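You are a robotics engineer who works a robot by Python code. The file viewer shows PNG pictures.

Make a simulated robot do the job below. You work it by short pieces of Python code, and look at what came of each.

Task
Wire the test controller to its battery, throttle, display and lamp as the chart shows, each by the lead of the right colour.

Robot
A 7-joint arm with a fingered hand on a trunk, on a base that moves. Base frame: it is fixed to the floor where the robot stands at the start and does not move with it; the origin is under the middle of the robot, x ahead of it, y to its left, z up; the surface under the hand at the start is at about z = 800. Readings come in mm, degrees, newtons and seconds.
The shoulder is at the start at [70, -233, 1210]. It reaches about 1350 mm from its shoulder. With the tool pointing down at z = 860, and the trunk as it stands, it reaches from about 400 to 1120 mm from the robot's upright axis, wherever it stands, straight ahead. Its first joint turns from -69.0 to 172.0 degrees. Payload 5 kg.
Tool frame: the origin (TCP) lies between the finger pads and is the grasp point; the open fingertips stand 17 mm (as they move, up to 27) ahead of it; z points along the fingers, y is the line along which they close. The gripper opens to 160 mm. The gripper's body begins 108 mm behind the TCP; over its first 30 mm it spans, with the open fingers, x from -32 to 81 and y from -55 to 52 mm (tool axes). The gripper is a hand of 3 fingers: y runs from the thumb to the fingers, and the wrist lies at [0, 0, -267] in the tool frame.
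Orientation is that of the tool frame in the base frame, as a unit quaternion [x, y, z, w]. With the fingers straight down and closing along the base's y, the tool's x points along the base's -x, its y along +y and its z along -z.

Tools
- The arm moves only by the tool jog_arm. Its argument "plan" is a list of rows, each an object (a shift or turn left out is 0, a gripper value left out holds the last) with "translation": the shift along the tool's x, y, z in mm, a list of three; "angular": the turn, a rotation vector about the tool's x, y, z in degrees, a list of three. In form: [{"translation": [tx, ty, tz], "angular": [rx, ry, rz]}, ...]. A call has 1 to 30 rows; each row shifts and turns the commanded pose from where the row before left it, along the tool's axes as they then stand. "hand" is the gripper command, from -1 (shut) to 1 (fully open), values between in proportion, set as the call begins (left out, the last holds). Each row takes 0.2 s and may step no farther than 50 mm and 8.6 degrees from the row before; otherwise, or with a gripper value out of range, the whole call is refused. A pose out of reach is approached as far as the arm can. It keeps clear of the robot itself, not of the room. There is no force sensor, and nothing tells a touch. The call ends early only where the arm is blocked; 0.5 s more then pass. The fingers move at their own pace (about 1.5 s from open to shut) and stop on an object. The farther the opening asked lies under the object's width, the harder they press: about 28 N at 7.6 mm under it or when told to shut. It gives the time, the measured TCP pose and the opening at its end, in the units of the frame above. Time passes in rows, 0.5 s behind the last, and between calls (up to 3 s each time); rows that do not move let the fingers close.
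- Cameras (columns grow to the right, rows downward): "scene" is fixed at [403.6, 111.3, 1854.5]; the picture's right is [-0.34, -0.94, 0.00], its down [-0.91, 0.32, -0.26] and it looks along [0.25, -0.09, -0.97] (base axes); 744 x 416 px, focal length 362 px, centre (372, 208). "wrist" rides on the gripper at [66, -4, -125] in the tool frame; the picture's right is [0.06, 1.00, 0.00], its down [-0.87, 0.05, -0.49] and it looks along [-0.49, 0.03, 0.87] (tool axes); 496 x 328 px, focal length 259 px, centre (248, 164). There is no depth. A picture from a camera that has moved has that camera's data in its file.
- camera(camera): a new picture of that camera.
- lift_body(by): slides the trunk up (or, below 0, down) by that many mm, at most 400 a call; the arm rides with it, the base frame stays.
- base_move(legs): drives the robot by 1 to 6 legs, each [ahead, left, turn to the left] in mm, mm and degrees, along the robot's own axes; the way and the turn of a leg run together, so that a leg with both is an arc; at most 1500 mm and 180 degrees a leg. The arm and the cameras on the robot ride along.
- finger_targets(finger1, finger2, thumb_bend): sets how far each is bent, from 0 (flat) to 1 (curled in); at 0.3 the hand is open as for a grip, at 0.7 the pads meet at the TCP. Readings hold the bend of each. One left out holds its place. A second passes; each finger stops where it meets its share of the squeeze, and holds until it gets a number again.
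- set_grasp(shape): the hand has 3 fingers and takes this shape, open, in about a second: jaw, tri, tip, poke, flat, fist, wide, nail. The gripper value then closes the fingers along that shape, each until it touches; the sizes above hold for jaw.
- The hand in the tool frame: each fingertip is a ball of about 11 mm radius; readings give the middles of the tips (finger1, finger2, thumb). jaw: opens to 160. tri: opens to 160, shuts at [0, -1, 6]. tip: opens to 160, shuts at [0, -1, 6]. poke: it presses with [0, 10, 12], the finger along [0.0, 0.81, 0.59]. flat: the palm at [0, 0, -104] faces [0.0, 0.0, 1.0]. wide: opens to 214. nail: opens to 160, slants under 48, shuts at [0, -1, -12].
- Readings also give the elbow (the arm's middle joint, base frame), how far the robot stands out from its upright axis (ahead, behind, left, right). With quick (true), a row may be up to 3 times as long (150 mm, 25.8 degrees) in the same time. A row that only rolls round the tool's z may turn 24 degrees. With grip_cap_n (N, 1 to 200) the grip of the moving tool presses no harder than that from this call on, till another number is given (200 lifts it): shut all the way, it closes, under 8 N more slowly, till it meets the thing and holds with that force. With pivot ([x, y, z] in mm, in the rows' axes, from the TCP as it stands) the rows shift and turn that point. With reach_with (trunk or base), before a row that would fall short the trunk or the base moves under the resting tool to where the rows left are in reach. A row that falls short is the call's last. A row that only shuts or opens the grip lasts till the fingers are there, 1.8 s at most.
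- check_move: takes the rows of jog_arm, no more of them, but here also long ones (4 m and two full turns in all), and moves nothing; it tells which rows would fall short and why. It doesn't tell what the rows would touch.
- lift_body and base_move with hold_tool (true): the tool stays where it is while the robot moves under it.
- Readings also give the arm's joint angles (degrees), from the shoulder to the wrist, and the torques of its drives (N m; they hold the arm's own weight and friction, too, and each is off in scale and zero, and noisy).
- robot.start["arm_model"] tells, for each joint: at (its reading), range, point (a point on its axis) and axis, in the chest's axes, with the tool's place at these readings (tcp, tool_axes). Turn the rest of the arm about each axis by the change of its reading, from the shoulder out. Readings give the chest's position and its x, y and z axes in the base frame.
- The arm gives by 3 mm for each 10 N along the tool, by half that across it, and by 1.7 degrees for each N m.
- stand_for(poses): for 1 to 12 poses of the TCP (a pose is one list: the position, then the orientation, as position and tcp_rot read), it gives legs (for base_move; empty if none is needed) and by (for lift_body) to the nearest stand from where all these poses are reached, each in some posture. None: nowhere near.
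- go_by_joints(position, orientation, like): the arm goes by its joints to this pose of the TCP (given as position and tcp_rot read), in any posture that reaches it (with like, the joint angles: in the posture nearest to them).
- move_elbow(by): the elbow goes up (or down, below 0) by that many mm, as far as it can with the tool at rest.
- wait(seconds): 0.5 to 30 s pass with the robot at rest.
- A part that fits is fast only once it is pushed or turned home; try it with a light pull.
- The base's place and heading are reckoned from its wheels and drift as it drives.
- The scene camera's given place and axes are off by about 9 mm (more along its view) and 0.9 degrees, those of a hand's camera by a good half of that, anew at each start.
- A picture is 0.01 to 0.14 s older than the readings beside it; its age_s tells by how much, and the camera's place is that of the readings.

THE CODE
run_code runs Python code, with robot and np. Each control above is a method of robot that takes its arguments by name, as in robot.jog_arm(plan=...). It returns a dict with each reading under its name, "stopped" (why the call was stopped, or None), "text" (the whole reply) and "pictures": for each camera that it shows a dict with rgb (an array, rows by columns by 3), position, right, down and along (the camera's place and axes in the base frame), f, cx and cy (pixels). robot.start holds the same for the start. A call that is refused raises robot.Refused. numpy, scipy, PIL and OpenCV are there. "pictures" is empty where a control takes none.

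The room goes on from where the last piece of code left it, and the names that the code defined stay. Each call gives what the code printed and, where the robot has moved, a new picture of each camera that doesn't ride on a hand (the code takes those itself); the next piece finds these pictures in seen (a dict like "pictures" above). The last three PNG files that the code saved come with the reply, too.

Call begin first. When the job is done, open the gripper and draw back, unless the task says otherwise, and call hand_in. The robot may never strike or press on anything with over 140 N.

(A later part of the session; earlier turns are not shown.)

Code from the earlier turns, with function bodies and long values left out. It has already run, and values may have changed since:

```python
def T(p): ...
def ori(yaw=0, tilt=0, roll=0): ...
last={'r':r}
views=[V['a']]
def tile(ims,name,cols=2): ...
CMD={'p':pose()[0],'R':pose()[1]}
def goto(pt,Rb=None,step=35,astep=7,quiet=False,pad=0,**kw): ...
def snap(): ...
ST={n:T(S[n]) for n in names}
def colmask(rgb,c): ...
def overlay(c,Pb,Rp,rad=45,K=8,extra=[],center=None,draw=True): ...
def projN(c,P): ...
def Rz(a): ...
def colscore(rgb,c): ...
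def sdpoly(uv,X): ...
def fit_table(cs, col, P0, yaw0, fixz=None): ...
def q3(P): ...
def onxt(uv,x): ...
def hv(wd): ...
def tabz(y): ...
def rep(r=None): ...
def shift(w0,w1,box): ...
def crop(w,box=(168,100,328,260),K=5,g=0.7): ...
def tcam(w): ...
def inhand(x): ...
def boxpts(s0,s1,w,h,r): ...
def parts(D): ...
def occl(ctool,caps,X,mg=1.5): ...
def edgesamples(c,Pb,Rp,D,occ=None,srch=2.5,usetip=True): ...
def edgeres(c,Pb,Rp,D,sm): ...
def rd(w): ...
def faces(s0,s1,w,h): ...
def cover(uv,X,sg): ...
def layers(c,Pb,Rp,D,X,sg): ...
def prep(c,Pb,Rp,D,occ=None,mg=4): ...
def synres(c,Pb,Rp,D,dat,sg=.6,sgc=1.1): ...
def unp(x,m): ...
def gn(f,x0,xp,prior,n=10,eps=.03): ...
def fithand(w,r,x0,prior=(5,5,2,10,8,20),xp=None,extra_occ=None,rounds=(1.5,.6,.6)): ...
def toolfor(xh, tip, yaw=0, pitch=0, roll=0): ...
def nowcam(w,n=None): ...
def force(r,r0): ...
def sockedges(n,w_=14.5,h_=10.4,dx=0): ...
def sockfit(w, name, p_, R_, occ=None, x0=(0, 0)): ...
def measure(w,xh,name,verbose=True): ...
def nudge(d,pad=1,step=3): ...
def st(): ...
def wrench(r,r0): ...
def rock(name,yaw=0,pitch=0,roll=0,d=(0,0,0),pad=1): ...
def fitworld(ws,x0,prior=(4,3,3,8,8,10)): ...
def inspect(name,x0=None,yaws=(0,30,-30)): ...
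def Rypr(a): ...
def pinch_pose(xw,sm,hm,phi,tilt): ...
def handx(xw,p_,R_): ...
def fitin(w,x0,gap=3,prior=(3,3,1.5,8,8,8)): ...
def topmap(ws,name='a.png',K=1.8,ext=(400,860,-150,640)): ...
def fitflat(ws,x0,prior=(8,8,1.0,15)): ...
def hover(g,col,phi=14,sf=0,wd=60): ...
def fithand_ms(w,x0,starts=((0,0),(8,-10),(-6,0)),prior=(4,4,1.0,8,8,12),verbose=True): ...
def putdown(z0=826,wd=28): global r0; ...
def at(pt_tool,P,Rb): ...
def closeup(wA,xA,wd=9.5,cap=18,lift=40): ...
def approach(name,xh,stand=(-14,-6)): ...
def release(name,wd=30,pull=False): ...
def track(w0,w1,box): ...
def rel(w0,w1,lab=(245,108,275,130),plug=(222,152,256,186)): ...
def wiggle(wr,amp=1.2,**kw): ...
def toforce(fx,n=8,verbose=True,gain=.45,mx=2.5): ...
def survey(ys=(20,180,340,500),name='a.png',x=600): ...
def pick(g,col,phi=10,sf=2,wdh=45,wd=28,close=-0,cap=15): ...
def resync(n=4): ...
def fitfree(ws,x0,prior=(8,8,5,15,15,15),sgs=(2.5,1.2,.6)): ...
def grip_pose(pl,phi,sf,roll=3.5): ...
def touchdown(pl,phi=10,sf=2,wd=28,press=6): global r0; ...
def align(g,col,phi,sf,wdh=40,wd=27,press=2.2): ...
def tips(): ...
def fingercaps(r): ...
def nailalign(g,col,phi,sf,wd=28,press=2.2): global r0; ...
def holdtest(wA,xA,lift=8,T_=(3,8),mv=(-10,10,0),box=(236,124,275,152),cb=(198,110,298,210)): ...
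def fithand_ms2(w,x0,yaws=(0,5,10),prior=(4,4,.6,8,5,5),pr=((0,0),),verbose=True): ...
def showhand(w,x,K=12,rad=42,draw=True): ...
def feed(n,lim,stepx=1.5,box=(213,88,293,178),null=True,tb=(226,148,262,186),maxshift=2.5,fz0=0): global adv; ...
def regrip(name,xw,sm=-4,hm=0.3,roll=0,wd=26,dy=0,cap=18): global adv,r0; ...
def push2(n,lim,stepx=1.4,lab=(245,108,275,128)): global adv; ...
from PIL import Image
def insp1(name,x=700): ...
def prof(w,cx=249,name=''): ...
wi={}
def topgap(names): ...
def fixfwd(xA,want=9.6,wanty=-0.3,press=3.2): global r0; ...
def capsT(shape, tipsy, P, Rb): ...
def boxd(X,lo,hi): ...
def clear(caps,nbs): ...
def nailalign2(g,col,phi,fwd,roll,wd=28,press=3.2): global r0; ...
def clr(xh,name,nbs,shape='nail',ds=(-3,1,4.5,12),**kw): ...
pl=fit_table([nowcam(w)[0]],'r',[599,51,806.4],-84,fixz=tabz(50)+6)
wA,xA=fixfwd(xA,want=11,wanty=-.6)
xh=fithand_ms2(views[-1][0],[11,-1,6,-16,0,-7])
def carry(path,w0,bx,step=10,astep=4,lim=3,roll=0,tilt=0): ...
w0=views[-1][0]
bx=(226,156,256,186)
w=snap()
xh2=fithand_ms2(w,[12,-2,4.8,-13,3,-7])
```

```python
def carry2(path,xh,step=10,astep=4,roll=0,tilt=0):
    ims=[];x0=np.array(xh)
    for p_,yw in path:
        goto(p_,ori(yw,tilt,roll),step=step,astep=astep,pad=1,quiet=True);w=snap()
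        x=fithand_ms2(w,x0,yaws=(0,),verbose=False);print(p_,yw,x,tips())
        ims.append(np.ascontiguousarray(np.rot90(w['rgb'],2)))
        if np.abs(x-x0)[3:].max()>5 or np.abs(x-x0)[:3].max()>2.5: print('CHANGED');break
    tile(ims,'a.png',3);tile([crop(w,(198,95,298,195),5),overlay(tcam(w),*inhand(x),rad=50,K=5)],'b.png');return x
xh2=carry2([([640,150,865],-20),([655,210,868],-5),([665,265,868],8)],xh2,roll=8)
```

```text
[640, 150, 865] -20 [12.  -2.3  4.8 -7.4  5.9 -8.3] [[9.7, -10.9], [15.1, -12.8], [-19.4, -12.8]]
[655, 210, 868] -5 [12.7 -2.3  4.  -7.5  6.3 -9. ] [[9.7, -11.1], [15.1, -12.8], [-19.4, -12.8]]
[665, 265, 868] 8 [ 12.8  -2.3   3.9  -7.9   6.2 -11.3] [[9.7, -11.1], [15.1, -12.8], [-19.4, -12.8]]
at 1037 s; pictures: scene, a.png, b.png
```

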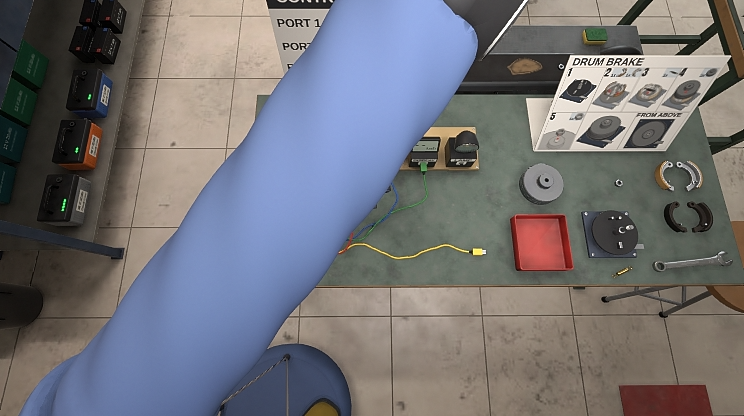

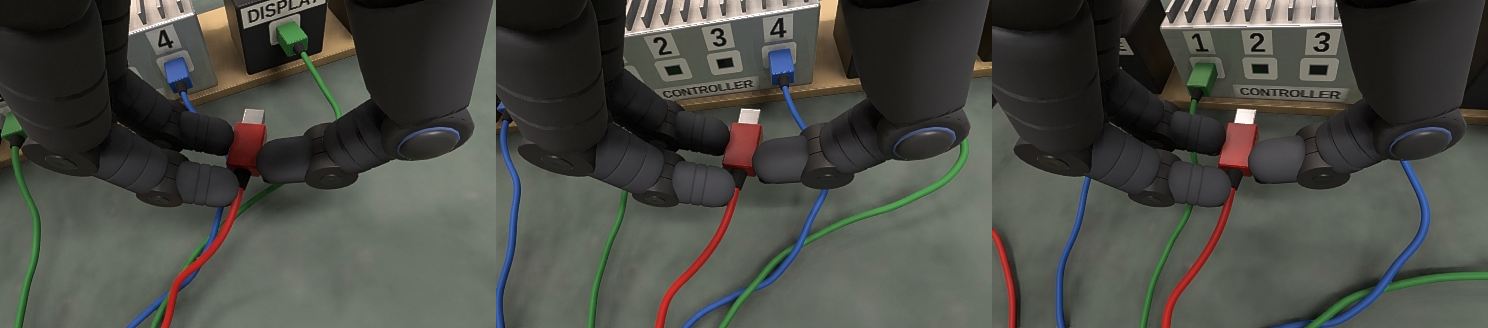

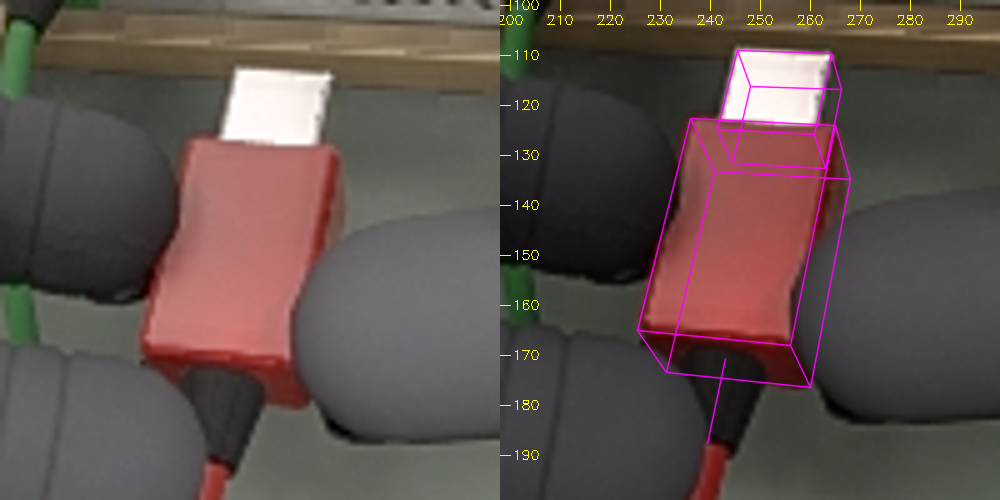

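```python
resync(2);xh=np.array([12,-2.25,4.8,-7.6,5.0,-8.5]);r0=last['r']
e=approach('p2',xh);tile([crop(views[-1][0],(150,60,350,220),5)],'b.png',1)
```

```text
resync [-0.5  0.5 -0.1] [ 0.1 -0.   0.2]
T [719.3 271.1 845.8] yaw,roll,tilt [ 7.7  8.9 -3.8] w 8.4 q [11.1, 107.2, -85.2, 100.9, -11.7, 14.8, 47.7] stop None
tip - socket [-14.17, -0.54, -0.38] ypr [-0.   0.1 -0.1] fit [ 0.4  0.6 13.4  9.4] true-cmd [-0.2 -0.5 -0.4]
tip - socket [-5.65, -0.59, 1.2] ypr [ 0.   0.  -0.1] fit [ 0.9 -0.3 13.6  9.6] true-cmd [ 0.2 -1.1  0.8]
[([13.4, -2.2, 3.0, -7.8, 6.1, -10.1], 0.399)]
at 1043 s; pictures: scene, a.png, b.png
```

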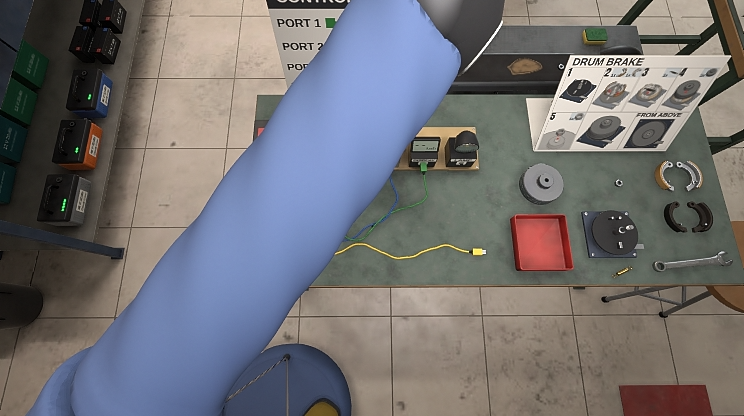

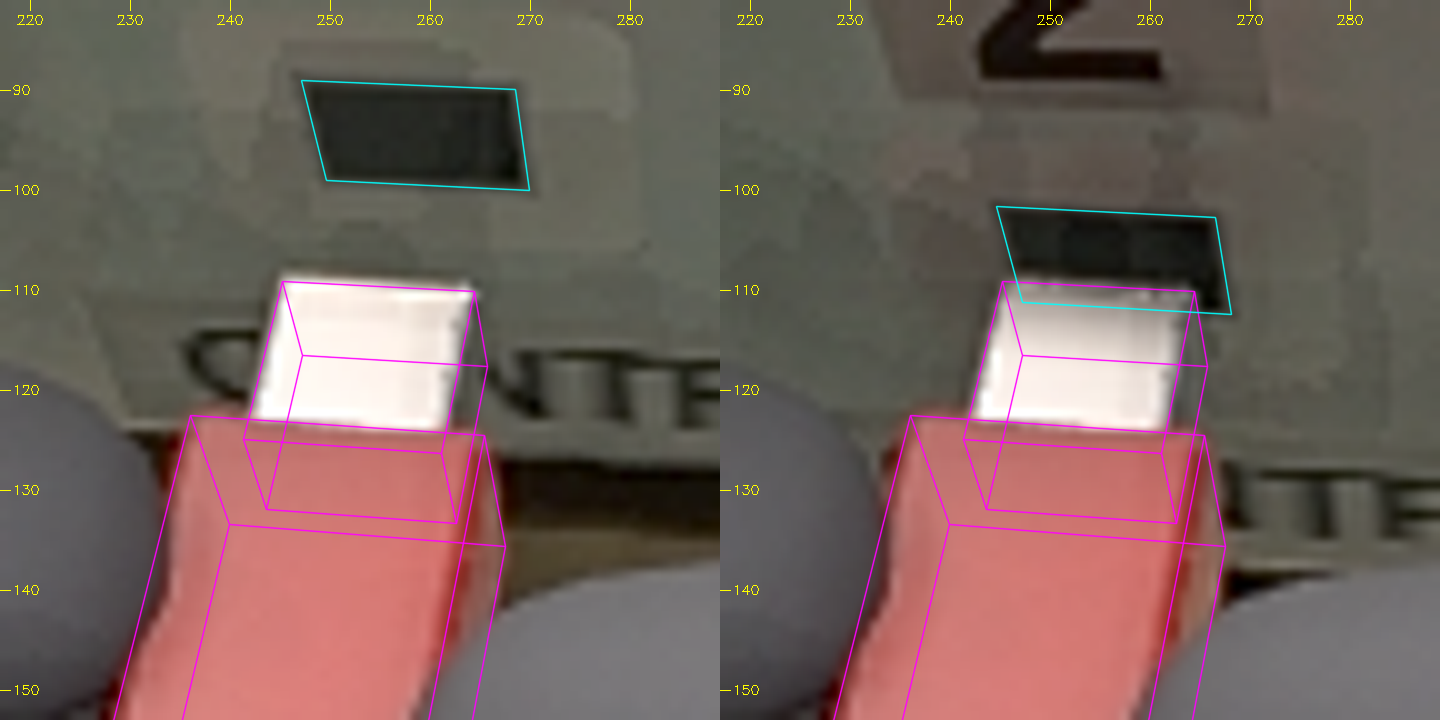

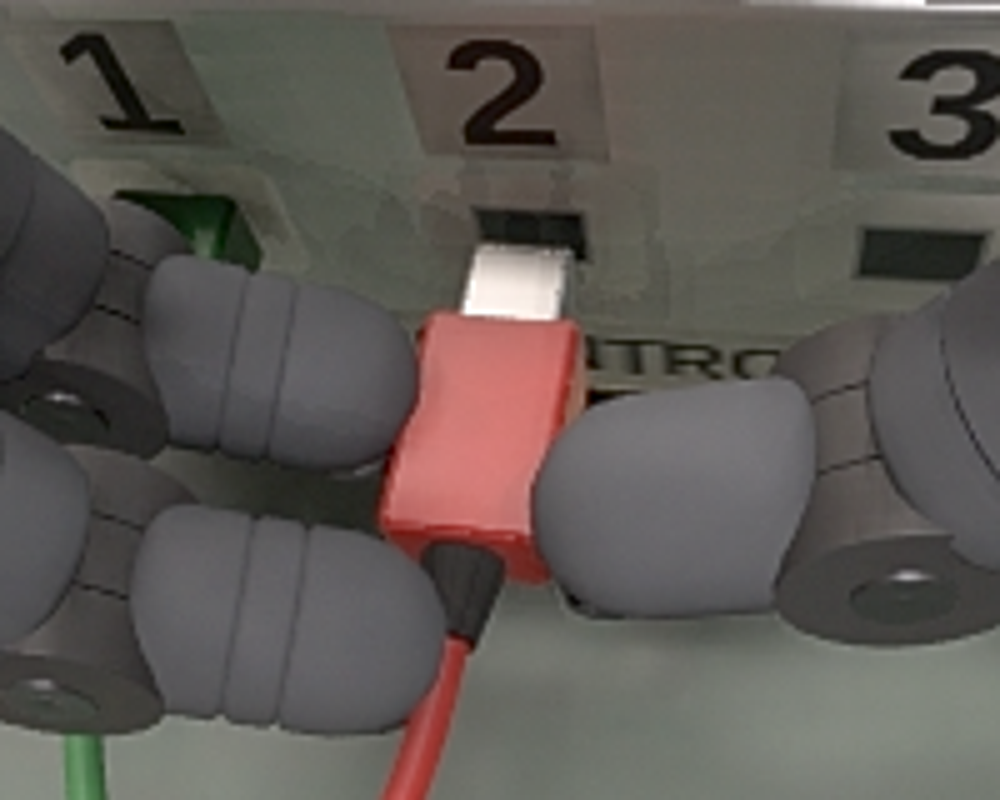

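```python
r0=last['r'];nudge([2.5,.4,-.5],pad=2);w=snap();st();e,a,im=measure(w,xh,'p2');tile([im],'a.png',1)
```

```text
F [ 0.5 -0.1 -0.5] err [-1.6 -0.5  0.9] rot [-0.2 -0.  -0. ] w 8.4 dtq [-0.48, 1.23, -0.03, 0.7, 0.11, -0.21, 0.06]
tip - socket [-3.94, 0.57, -0.14] ypr [-0.   0.  -0.1] fit [ 0.1  0.3 13.4  9.8] true-cmd [-0.6 -0.4 -0. ]
at 1044 s; pictures: scene, a.png
```

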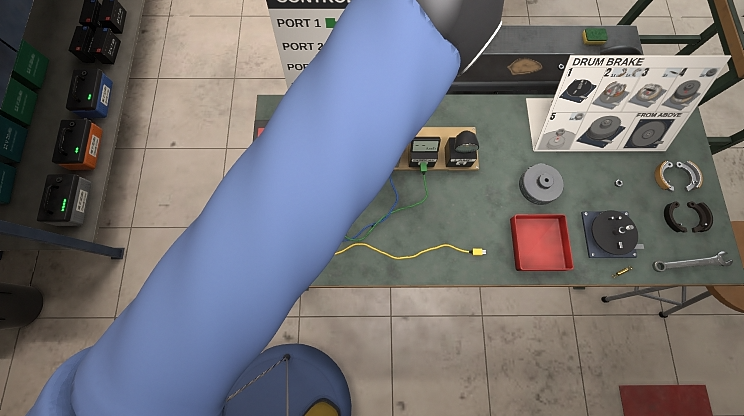

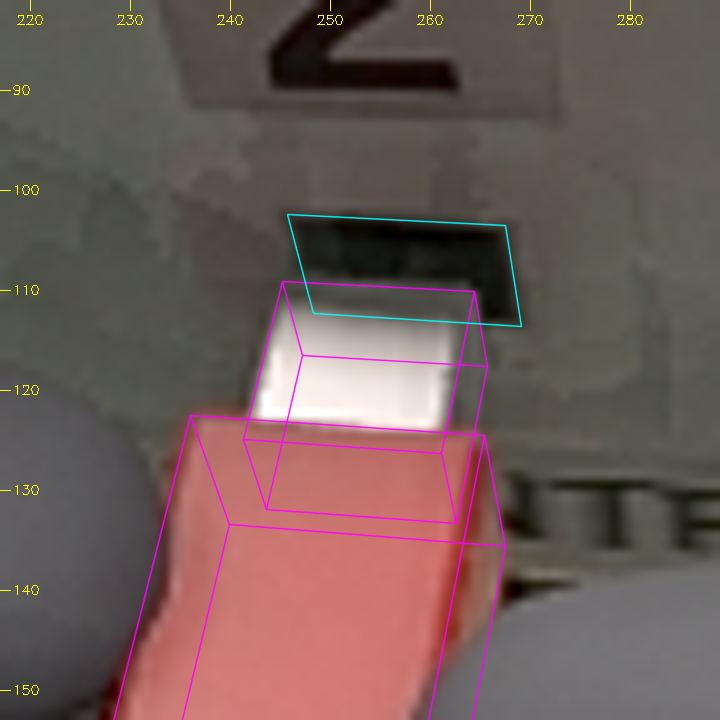

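```python
nudge([0.7,-.45,0.4]);r0=last['r'];adv=-3.2;snap();feed(8,5.5,null=False,tb=(226,152,258,186))
```

```text
-1.7 F [ 0.2  0.1 -1.8] j7 0.03 cmd [732.4 272.3 846.1] shift [0. 0.]
-0.2 F [ 0.1  0.1 -1.5] j7 -0.04 cmd [733.9 272.3 846.1] shift [0.  0.1]
1.3 F [ 1.   0.4 -0.8] j7 0.06 cmd [735.4 272.3 846.1] shift [0.1 0.4]
2.8 F [ 2.5 -0.5  0.6] j7 -0.04 cmd [736.9 272.3 846.1] shift [-0.1  0.6]
4.3 F [ 2.9 -0.4  0.2] j7 0.06 cmd [738.4 272.3 846.1] shift [-0.1  0.8]
5.8 F [2.7 0.1 0.8] j7 -0.05 cmd [739.9 272.3 846.1] shift [0.  0.9]
7.3 F [ 3.7 -0.1  1.8] j7 0.02 cmd [741.4 272.3 846.1] shift [0.  0.9]
8.8 F [ 6.4 -0.5  1.4] j7 -0.01 cmd [742.9 272.3 846.1] shift [-0.1  1.5]
at 1048 s; pictures: scene, a.png
```

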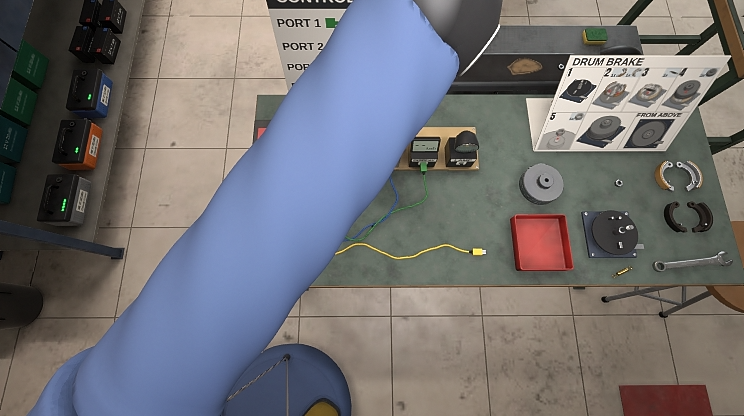

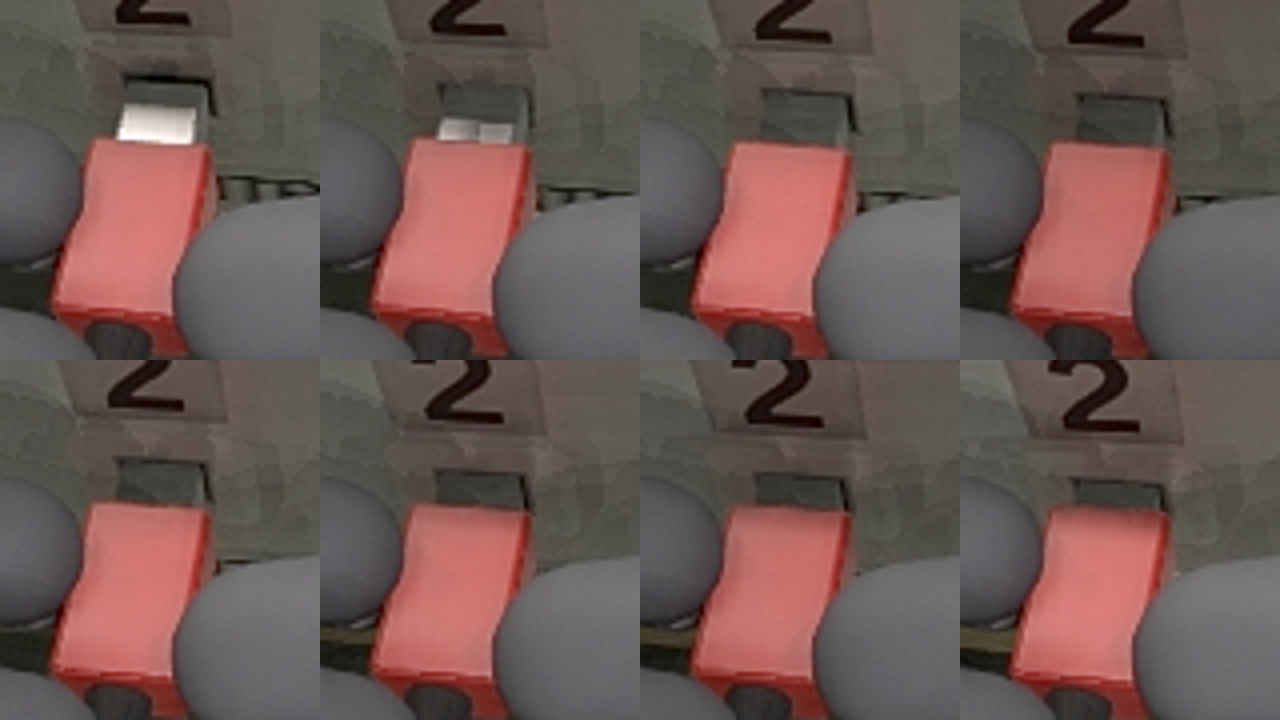

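```python
wq=views[-1][0]
last['r']=robot.jog_arm(plan=[{}]*3,hand=-1,grip_cap_n=11);w=snap();st();print(track(wq,w,(226,152,258,186)),tips());feed(8,13,null=False,tb=(226,152,258,186),maxshift=2.5)
```

```text
F [ 6.1 -0.2  0.6] err [-2.9 -1.5  0. ] rot [-0.2 -0.  -0.1] w 7.1 dtq [2.61, 3.17, 2.12, -4.48, 1.25, -1.38, -0.06]
[-0.5  0.2] [[9.7, -11.3], [15.1, -12.8], [-18.6, -13.0]]
10.3 F [ 6.6 -0.4  2.5] j7 -0.09 cmd [744.4 272.3 846.1] shift [-0.2  0.1]
11.8 F [ 8.5 -0.8  4.3] j7 -0.09 cmd [745.9 272.3 846.1] shift [-0.2  0.4]
13.3 F [10.1 -0.3  2.9] j7 -0.06 cmd [747.4 272.3 846.1] shift [-0.2  0.9]
14.8 F [ 9.2 -0.1  2.7] j7 0.0 cmd [748.9 272.3 846.1] shift [-0.2  2. ]
16.3 F [10.  -1.3  5.3] j7 -0.12 cmd [750.4 272.3 846.1] shift [-0.2  2. ]
17.8 F [10.7 -1.   6.1] j7 -0.16 cmd [751.9 272.3 846.1] shift [-0.1  2. ]
19.3 F [12.5 -1.1  5.4] j7 -0.3 cmd [753.4 272.3 846.1] shift [-0.2  2. ]
20.8 F [15.9 -3.1  8.8] j7 -0.3 cmd [754.9 272.3 846.1] shift [-0.5  2.2]
at 1053 s; pictures: scene, a.png
```

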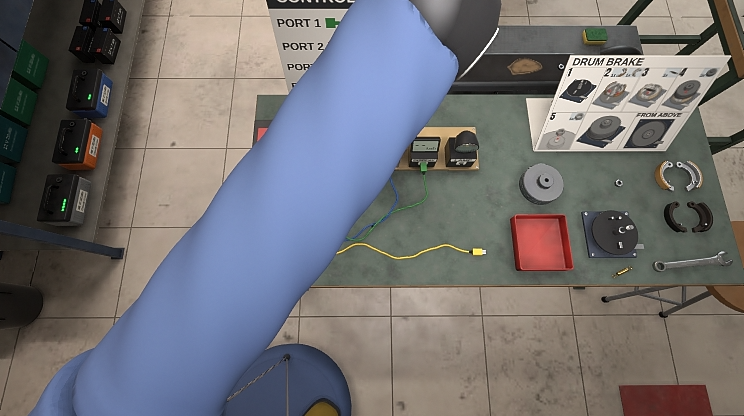

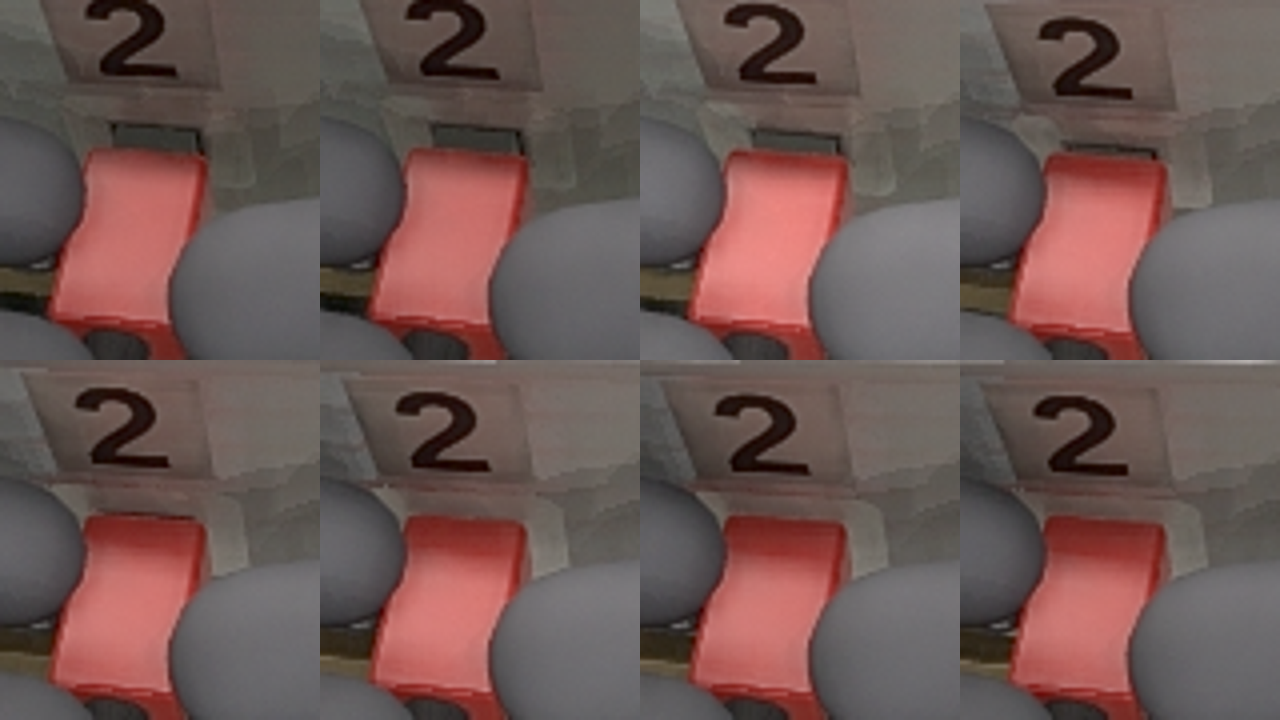

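```python
toforce(0.5)
last['r']=robot.jog_arm(plan=[{}]*4,hand=hv(24));st();print(tips())
nudge([-3,0,12],step=4);nudge([-8,0,22],step=8);goto([690,270,895],ori(0,0),step=12,astep=4,quiet=True)
last['r']=robot.set_grasp(shape='jaw')
wi['p2']=insp1('p2');tile([prof(wi[n],name=n) for n in ('p2','p4')],'c.png',2)
Image.fromarray(np.ascontiguousarray(np.rot90(wi['p2']['rgb'],2))).resize((992,656),Image.LANCZOS).save('b.png')
goto([660,270,900],ori(90,0),astep=8,hand=hv(60),quiet=True);goto([660,270,900],ori(178,0),astep=8,quiet=True)
tg=topgap(['p2','p1','bat'])
```

```text
[746.3 273.  846.1] F [ 0.7  1.5 -3.1] err [ 0.1 -1.5  0.6] rot [-0.3 -0.3 -0.5] w 6.8 dtq [0.39, -2.13, 0.51, 0.42, 0.5, -0.01, -0.16]
F [ 1.5  1.  -2.7] err [-0.5 -0.8  0. ] rot [-0.1 -0.4 -0.3] w 25.4 dtq [1.1, -1.16, 0.48, -0.04, 0.51, -0.28, -0.08]
[[22.0, -12.8], [23.9, -12.6], [-24.3, -13.0]]
p2 [ 767.9  271.5 1028.6] [245.  73.]
p1 [ 768.   317.2 1028.7] [244.  73.]
bat [ 767.7  534.1 1028.8] [245.  73.]
at 1079 s; pictures: scene, c.png, b.png, a.png
```

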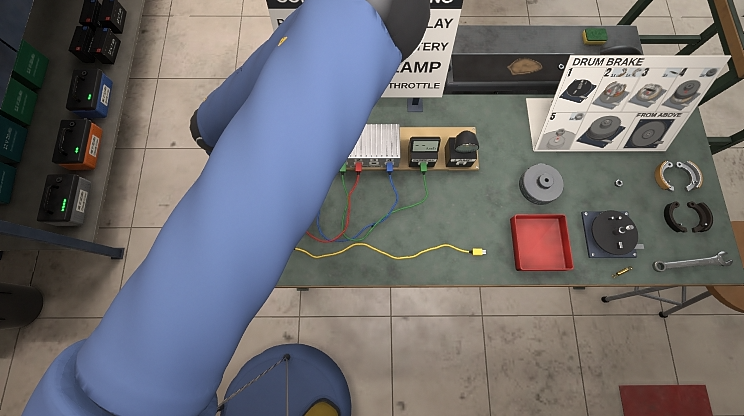

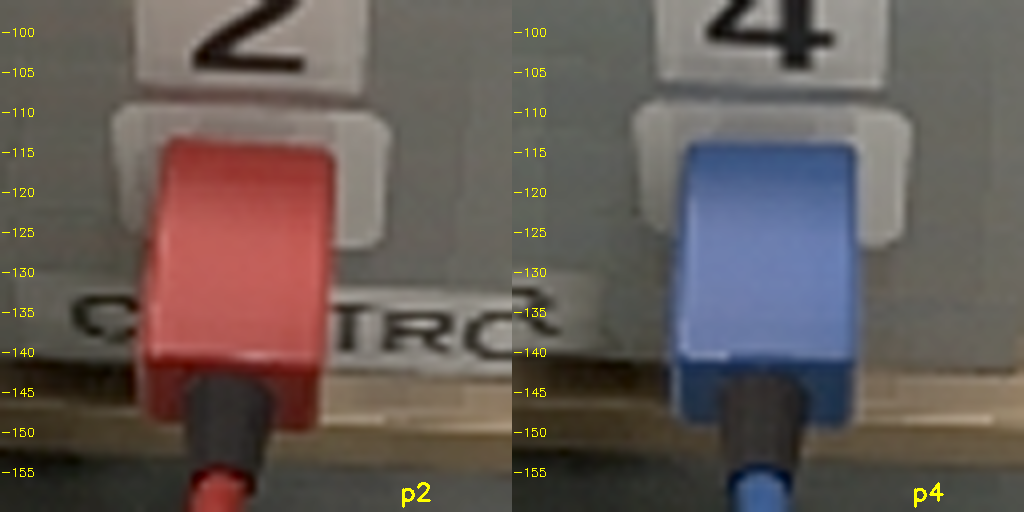

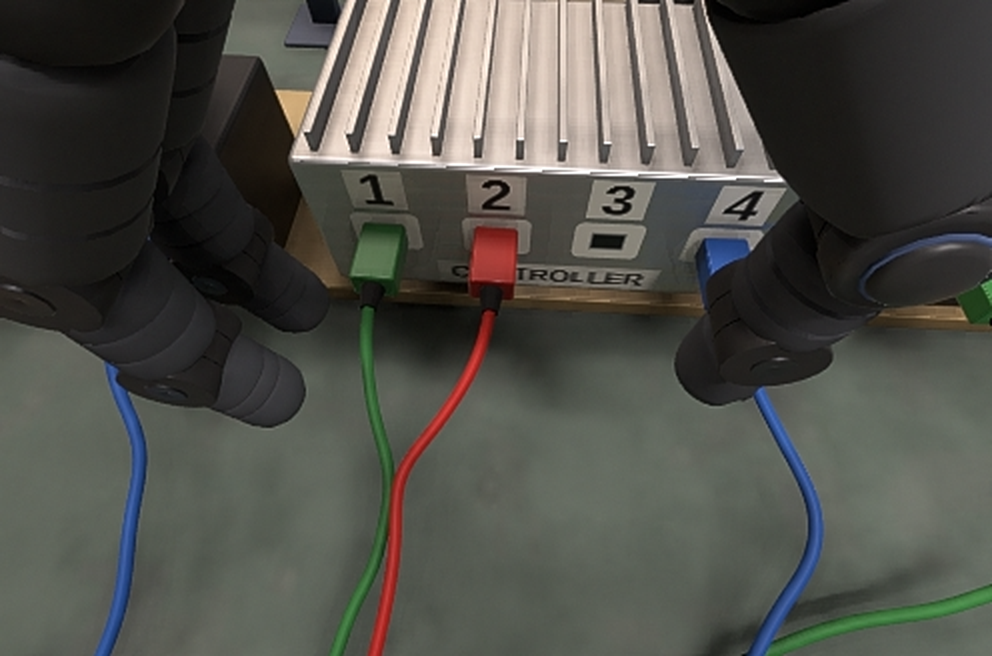

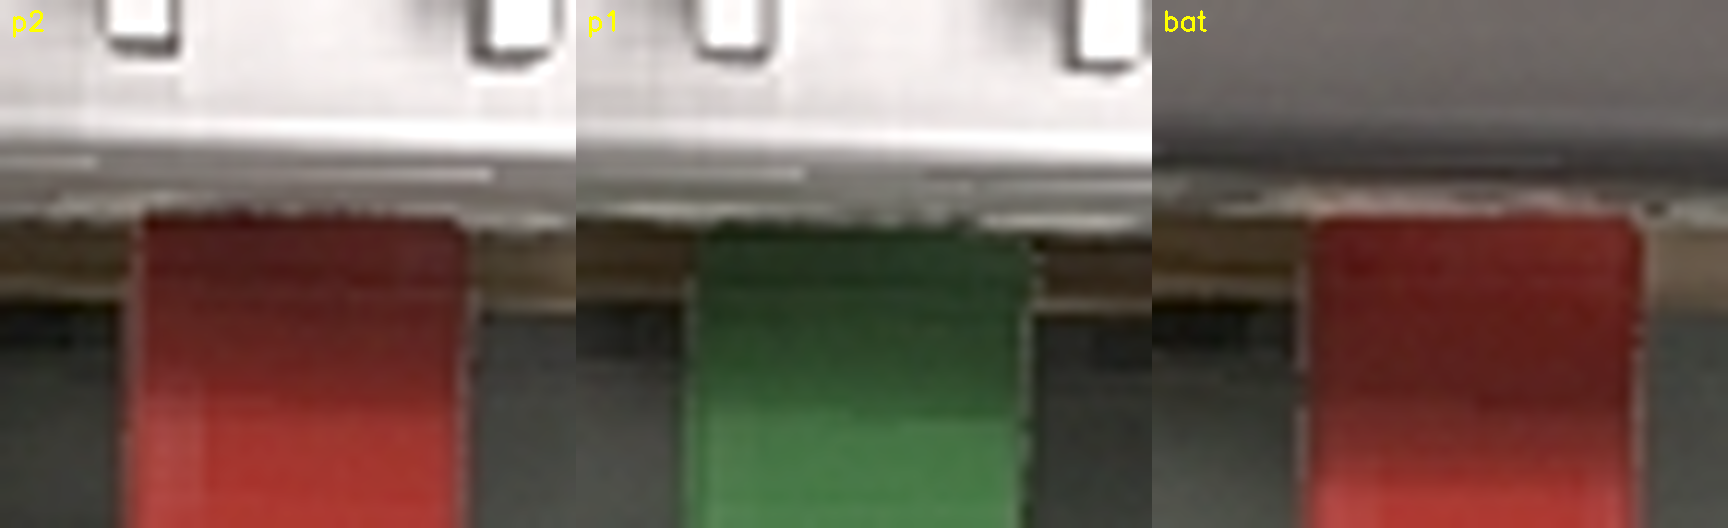

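```python
goto([650,500,905],ori(90,0),astep=8,quiet=True);goto([620,480,930],ori(0,0),astep=8,quiet=True)
ws=survey(ys=(-40,130,300,470),x=570)
for xh_ in ([12,-2,7,-8,0,0],[12,-2,4,-8,0,0],[12,-2,2,-8,0,2],[12,-2,0,-8,0,2],[14,-2,2,-8,0,2],[14,-2,2,-3,0,3]):
    print(xh_)
    for d_ in (1,4.5,12):
        P_,Rb_=toolfor(np.array(xh_),ST['p3']+[d_,0,0]);c_=clear(capsT('nail',[[15,10,-11.5],[-15,15.3,-12.5],[0,-19.4,-13.5]],P_,Rb_),['p2','p4']);print('  ',d_,c_['p2']['body'],c_['p2']['boot'],c_['p4']['body'],c_['p4']['boot'],c_['face'])
```

```text
T [572.8 -40.6 974.3] yaw,roll,tilt [ 0.2  0.1 -7.9] w 159.8 q [12.0, 118.7, -117.6, 99.6, 7.3, 23.9, 44.0] stop None
[12, -2, 7, -8, 0, 0]
   1 (-5.6, 'f2') (-2.0, 'f2') (-6.5, 'th') (-4.6, 'th') (12.5, 'f2')
   4.5 (-5.6, 'f2') (-1.3, 'f2') (-7.4, 'th') (-4.5, 'th') (9.0, 'f2')
   12 (-5.6, 'f2') (2.4, 'f2') (-7.4, 'th') (-1.8, 'th') (1.5, 'f2')
[12, -2, 4, -8, 0, 0]
   1 (-2.7, 'f2') (0.8, 'f2') (-3.8, 'th') (-1.6, 'th') (12.5, 'f2')
   4.5 (-2.7, 'f2') (1.4, 'f2') (-4.5, 'th') (-1.5, 'th') (9.0, 'f2')
   12 (-2.7, 'f2') (4.7, 'f2') (-4.5, 'th') (0.8, 'th') (1.5, 'f2')
[12, -2, 2, -8, 0, 2]
   1 (-2.0, 'f2') (1.2, 'f2') (-0.7, 'th') (2.0, 'th') (12.5, 'f2')
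   4.5 (-2.0, 'f2') (1.8, 'f2') (-1.3, 'th') (2.1, 'th') (9.0, 'f2')
   12 (-2.0, 'f2') (5.0, 'f2') (-1.3, 'th') (4.0, 'th') (1.5, 'f2')
[12, -2, 0, -8, 0, 2]
   1 (-0.1, 'f2') (3.1, 'f2') (1.2, 'th') (4.0, 'th') (12.5, 'f2')
   4.5 (-0.1, 'f2') (3.6, 'f2') (0.7, 'th') (4.1, 'th') (9.0, 'f2')
   12 (-0.1, 'f2') (6.6, 'f2') (0.7, 'th') (5.8, 'th') (1.5, 'f2')
[14, -2, 2, -8, 0, 2]
   1 (-2.0, 'f2') (1.3, 'f2') (-0.0, 'th') (2.0, 'th') (14.5, 'f2')
   4.5 (-2.0, 'f2') (1.5, 'f2') (-1.1, 'th') (2.0, 'th') (11.0, 'f2')
   12 (-2.0, 'f2') (4.0, 'f2') (-1.3, 'th') (3.2, 'th') (3.5, 'f2')
[14, -2, 2, -3, 0, 3]
   1 (-2.7, 'f2') (0.6, 'f2') (2.3, 'th') (2.9, 'th') (13.0, 'f2')
   4.5 (-2.7, 'f2') (1.5, 'f2') (0.5, 'th') (2.9, 'th') (9.5, 'f2')
   12 (-2.7, 'f2') (4.7, 'f1') (-0.4, 'th') (3.1, 'th') (2.0, 'f2')
at 1091 s; pictures: scene, a.png
```

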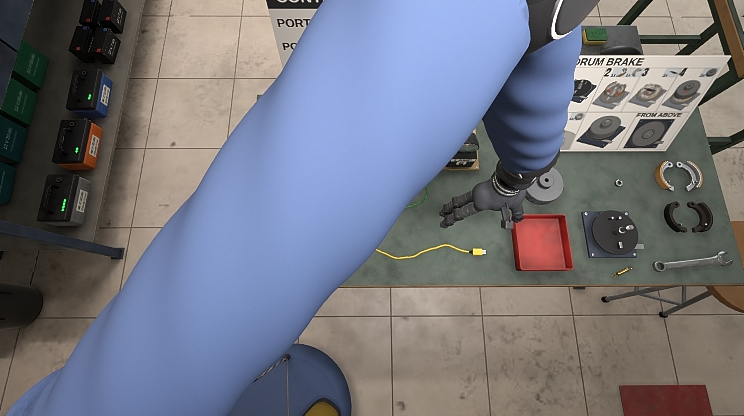

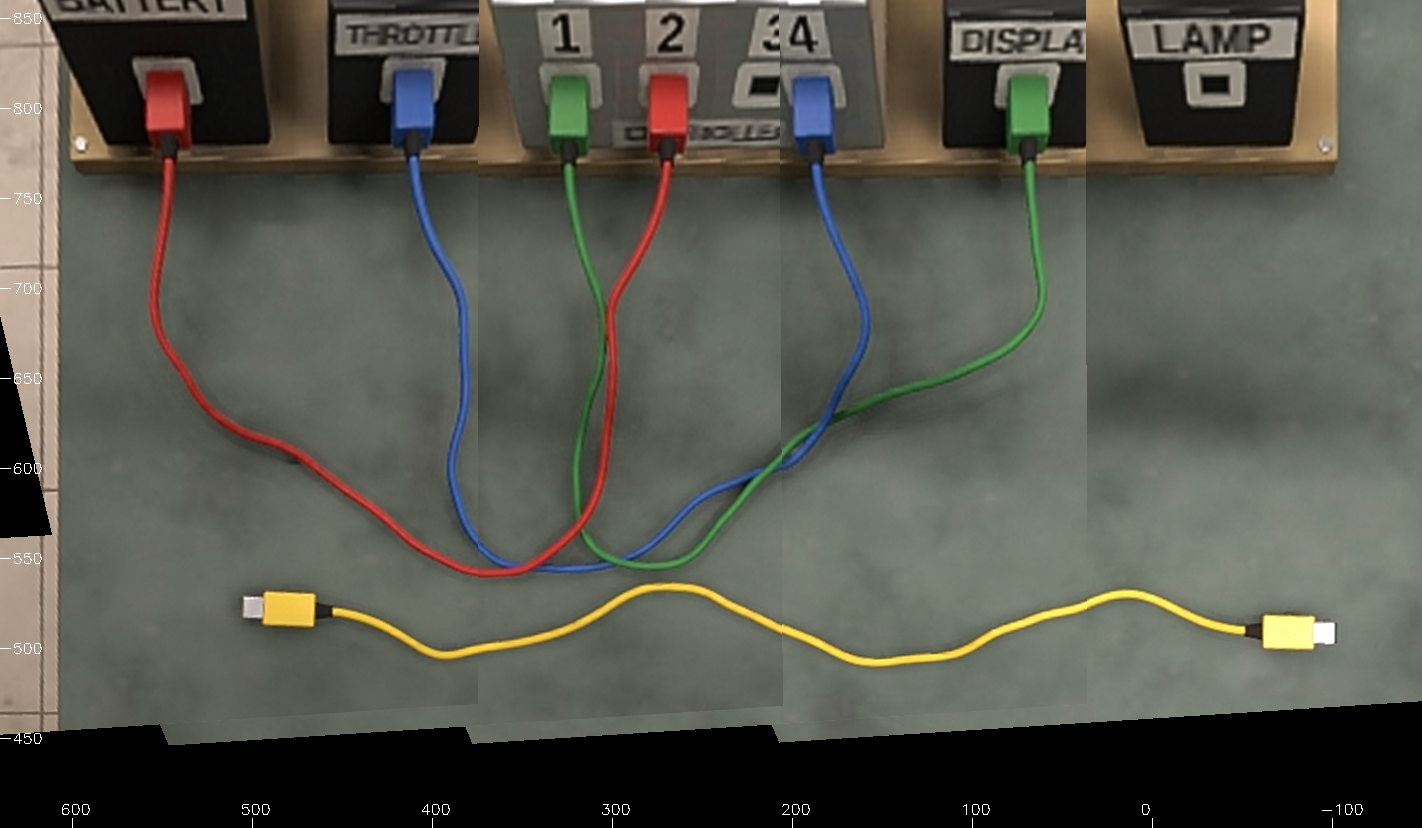

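```python
goto([560,250,940],ori(40,0),hand=hv(60),quiet=True)
goto([530,465,900],ori(107,0),quiet=True)
last['r']=robot.set_grasp(shape='nail');last['r']=robot.jog_arm(plan=[{}],hand=hv(42))
goto([526,468,890],ori(107,0),pad=2);resync(2);w=snap()
pl=fit_table([nowcam(w)[0]],'y',[522,479,805],89,fixz=tabz(479)+6);print(pl)
Image.fromarray(np.ascontiguousarray(np.rot90(w['rgb'],2))).resize((992,656),Image.LANCZOS).save('c.png')
wA,xA=nailalign2((pl[0],pl[1],pl[3]),'y',18,11,0)
tile([crop(wA,(178,90,308,220),5)],'b.png',1)
```

```text
T [524.1 466.4 888.5] yaw,roll,tilt [107.3  -0.4  -0.1] w 40.7 q [0.4, 104.6, -60.9, 134.2, -31.3, -24.7, -30.1] stop None
resync [-0.9 -2.1 -1.9] [ 0.  -0.4  0.2]
[521.8 478.7 805.2  81.7]
resync [-0.1  1.2  0.7] [-0.   0.   0.2]
plug [521.4 477.1 805.2  87.2]
contact z 798.3 expected 798.9 [-1.5  0.9 -4.2] [[24.1, -12.5], [23.9, -12.6], [-25.8, -13.4]]
before [ 11.2  -0.3   8.4 -17.9   0.   -0. ]
at 1113 s; pictures: scene, c.png, a.png, b.png
```

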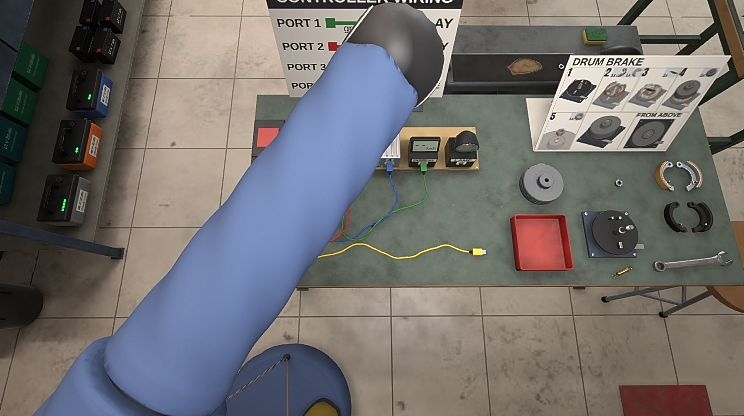

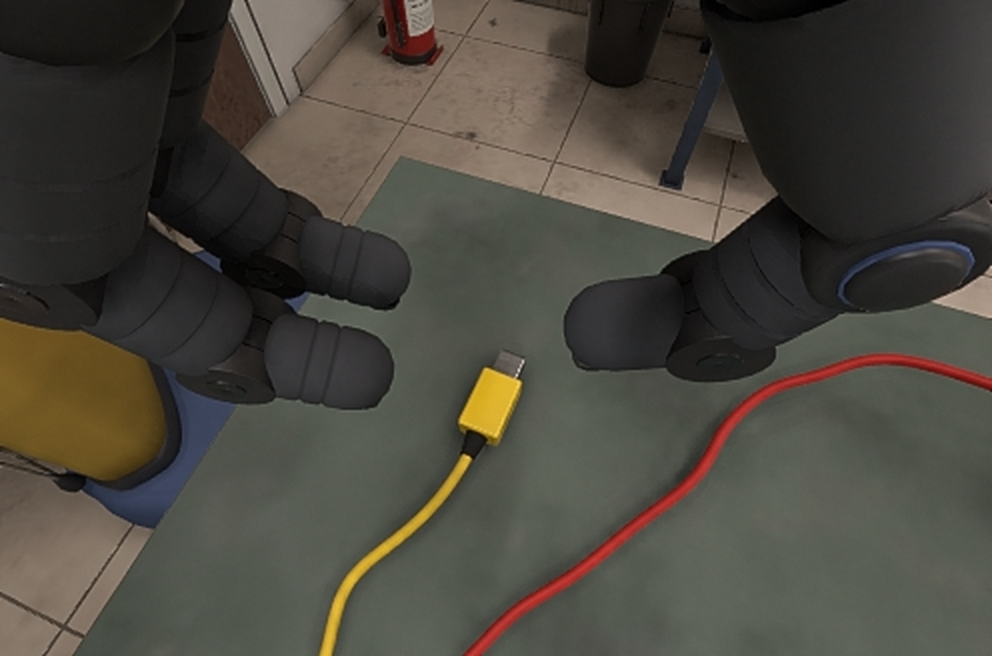

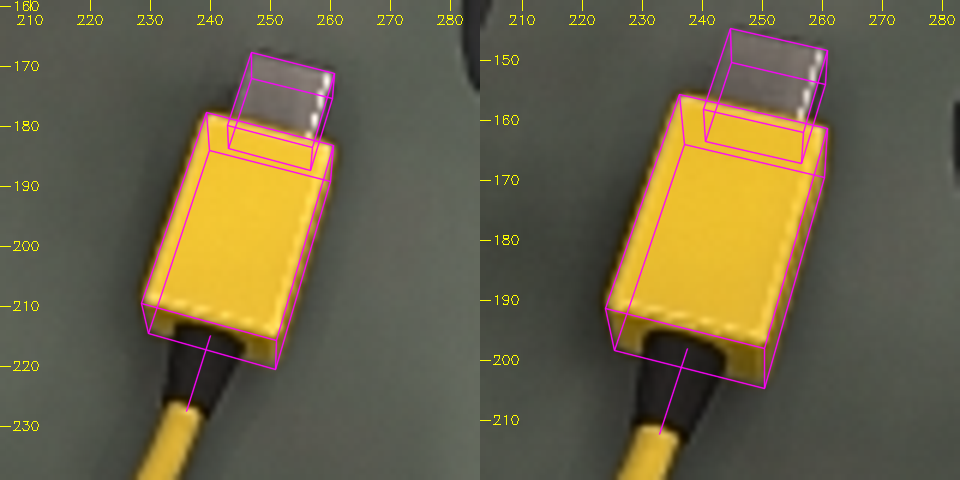

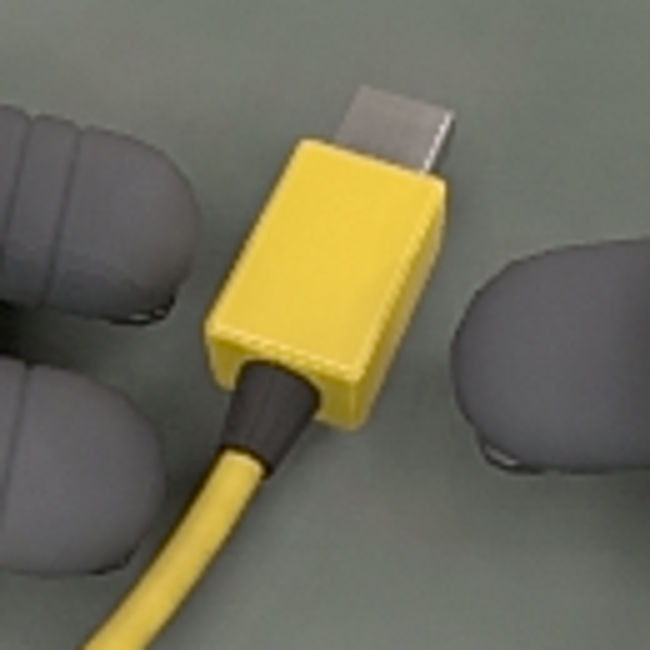

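```python
ztouch=799.5
nudge([0,0,ztouch+5.5-T(CMD['p'])[2]],pad=2);wA=snap();xA=fithand(wA,rd(wA),[11.2,-.3,1.5,-18,0,0],prior=(4,4,1,8,.05,.05))[0];print(xA)
last['r']=robot.jog_arm(plan=[{}]*8,hand=-1,grip_cap_n=7)
xh=holdtest(wA,xA,lift=8,T_=(4,),mv=(10,-10,0),box=(226,156,256,186),cb=(198,95,298,195))
xh=fithand_ms2(views[-1][0],[11,-1,2,-16,0,0]);print(xh)
clr(xh,'p3',['p2','p4'])
```

```text
[ 11.   -0.5   3.  -17.9   0.   -0. ]
closed [[10.1, -11.1], [14.8, -12.1], [-18.5, -12.2]]
[([13.5, -1.8, 1.7, -6.5, 3.9, -4.5], 0.165), ([13.5, -1.8, 1.7, -6.5, 3.8, -4.5], 0.165)]
[[11.3, -11.2], [14.8, -12.1], [-18.5, -12.2]]
4 [0. 0.] [[11.3, -11.2], [14.8, -12.1], [-18.5, -12.2]]
away [0. 0.]
back [0. 0.] [[11.3, -11.2], [14.8, -12.1], [-18.5, -12.2]]
[([13.4, -1.8, 1.8, -6.5, 3.7, -4.5], 0.12)]
[([13.3, -1.8, 1.9, -6.4, 3.5, -4.5], 0.129), ([13.3, -1.8, 1.9, -6.4, 3.5, -4.5], 0.129), ([13.3, -1.8, 1.9, -6.4, 3.5, -4.5], 0.129), ([13.3, -1.8, 1.9, -6.4, 3.5, -4.5], 0.129)]
[13.3 -1.8  1.9 -6.4  3.5 -4.5]
   -3 {'p2': {'body': (2.2, 'f2'), 'boot': (6.2, 'f2'), 'cable': (9.2, 'f2')}, 'p4': {'body': (-2.8, 'th'), 'boot': (-3.8, 'th'), 'cable': (-1.4, 'th')}, 'face': (16.6, 'f2')}
   1 {'p2': {'body': (2.1, 'f2'), 'boot': (6.3, 'f2'), 'cable': (10.4, 'f2')}, 'p4': {'body': (-5.2, 'th'), 'boot': (-3.8, 'th'), 'cable': (-1.0, 'th')}, 'face': (12.6, 'f2')}
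   4.5 {'p2': {'body': (2.1, 'f2'), 'boot': (6.9, 'f2'), 'cable': (11.8, 'f1')}, 'p4': {'body': (-6.1, 'th'), 'boot': (-3.8, 'th'), 'cable': (0.3, 'th')}, 'face': (9.1, 'f2')}
   12 {'p2': {'body': (2.1, 'f2'), 'boot': (9.7, 'f2'), 'cable': (11.8, 'f1')}, 'p4': {'body': (-6.1, 'th'), 'boot': (-2.0, 'th'), 'cable': (4.7, 'th')}, 'face': (1.6, 'f2')}
at 1124 s; pictures: scene, b.png
```

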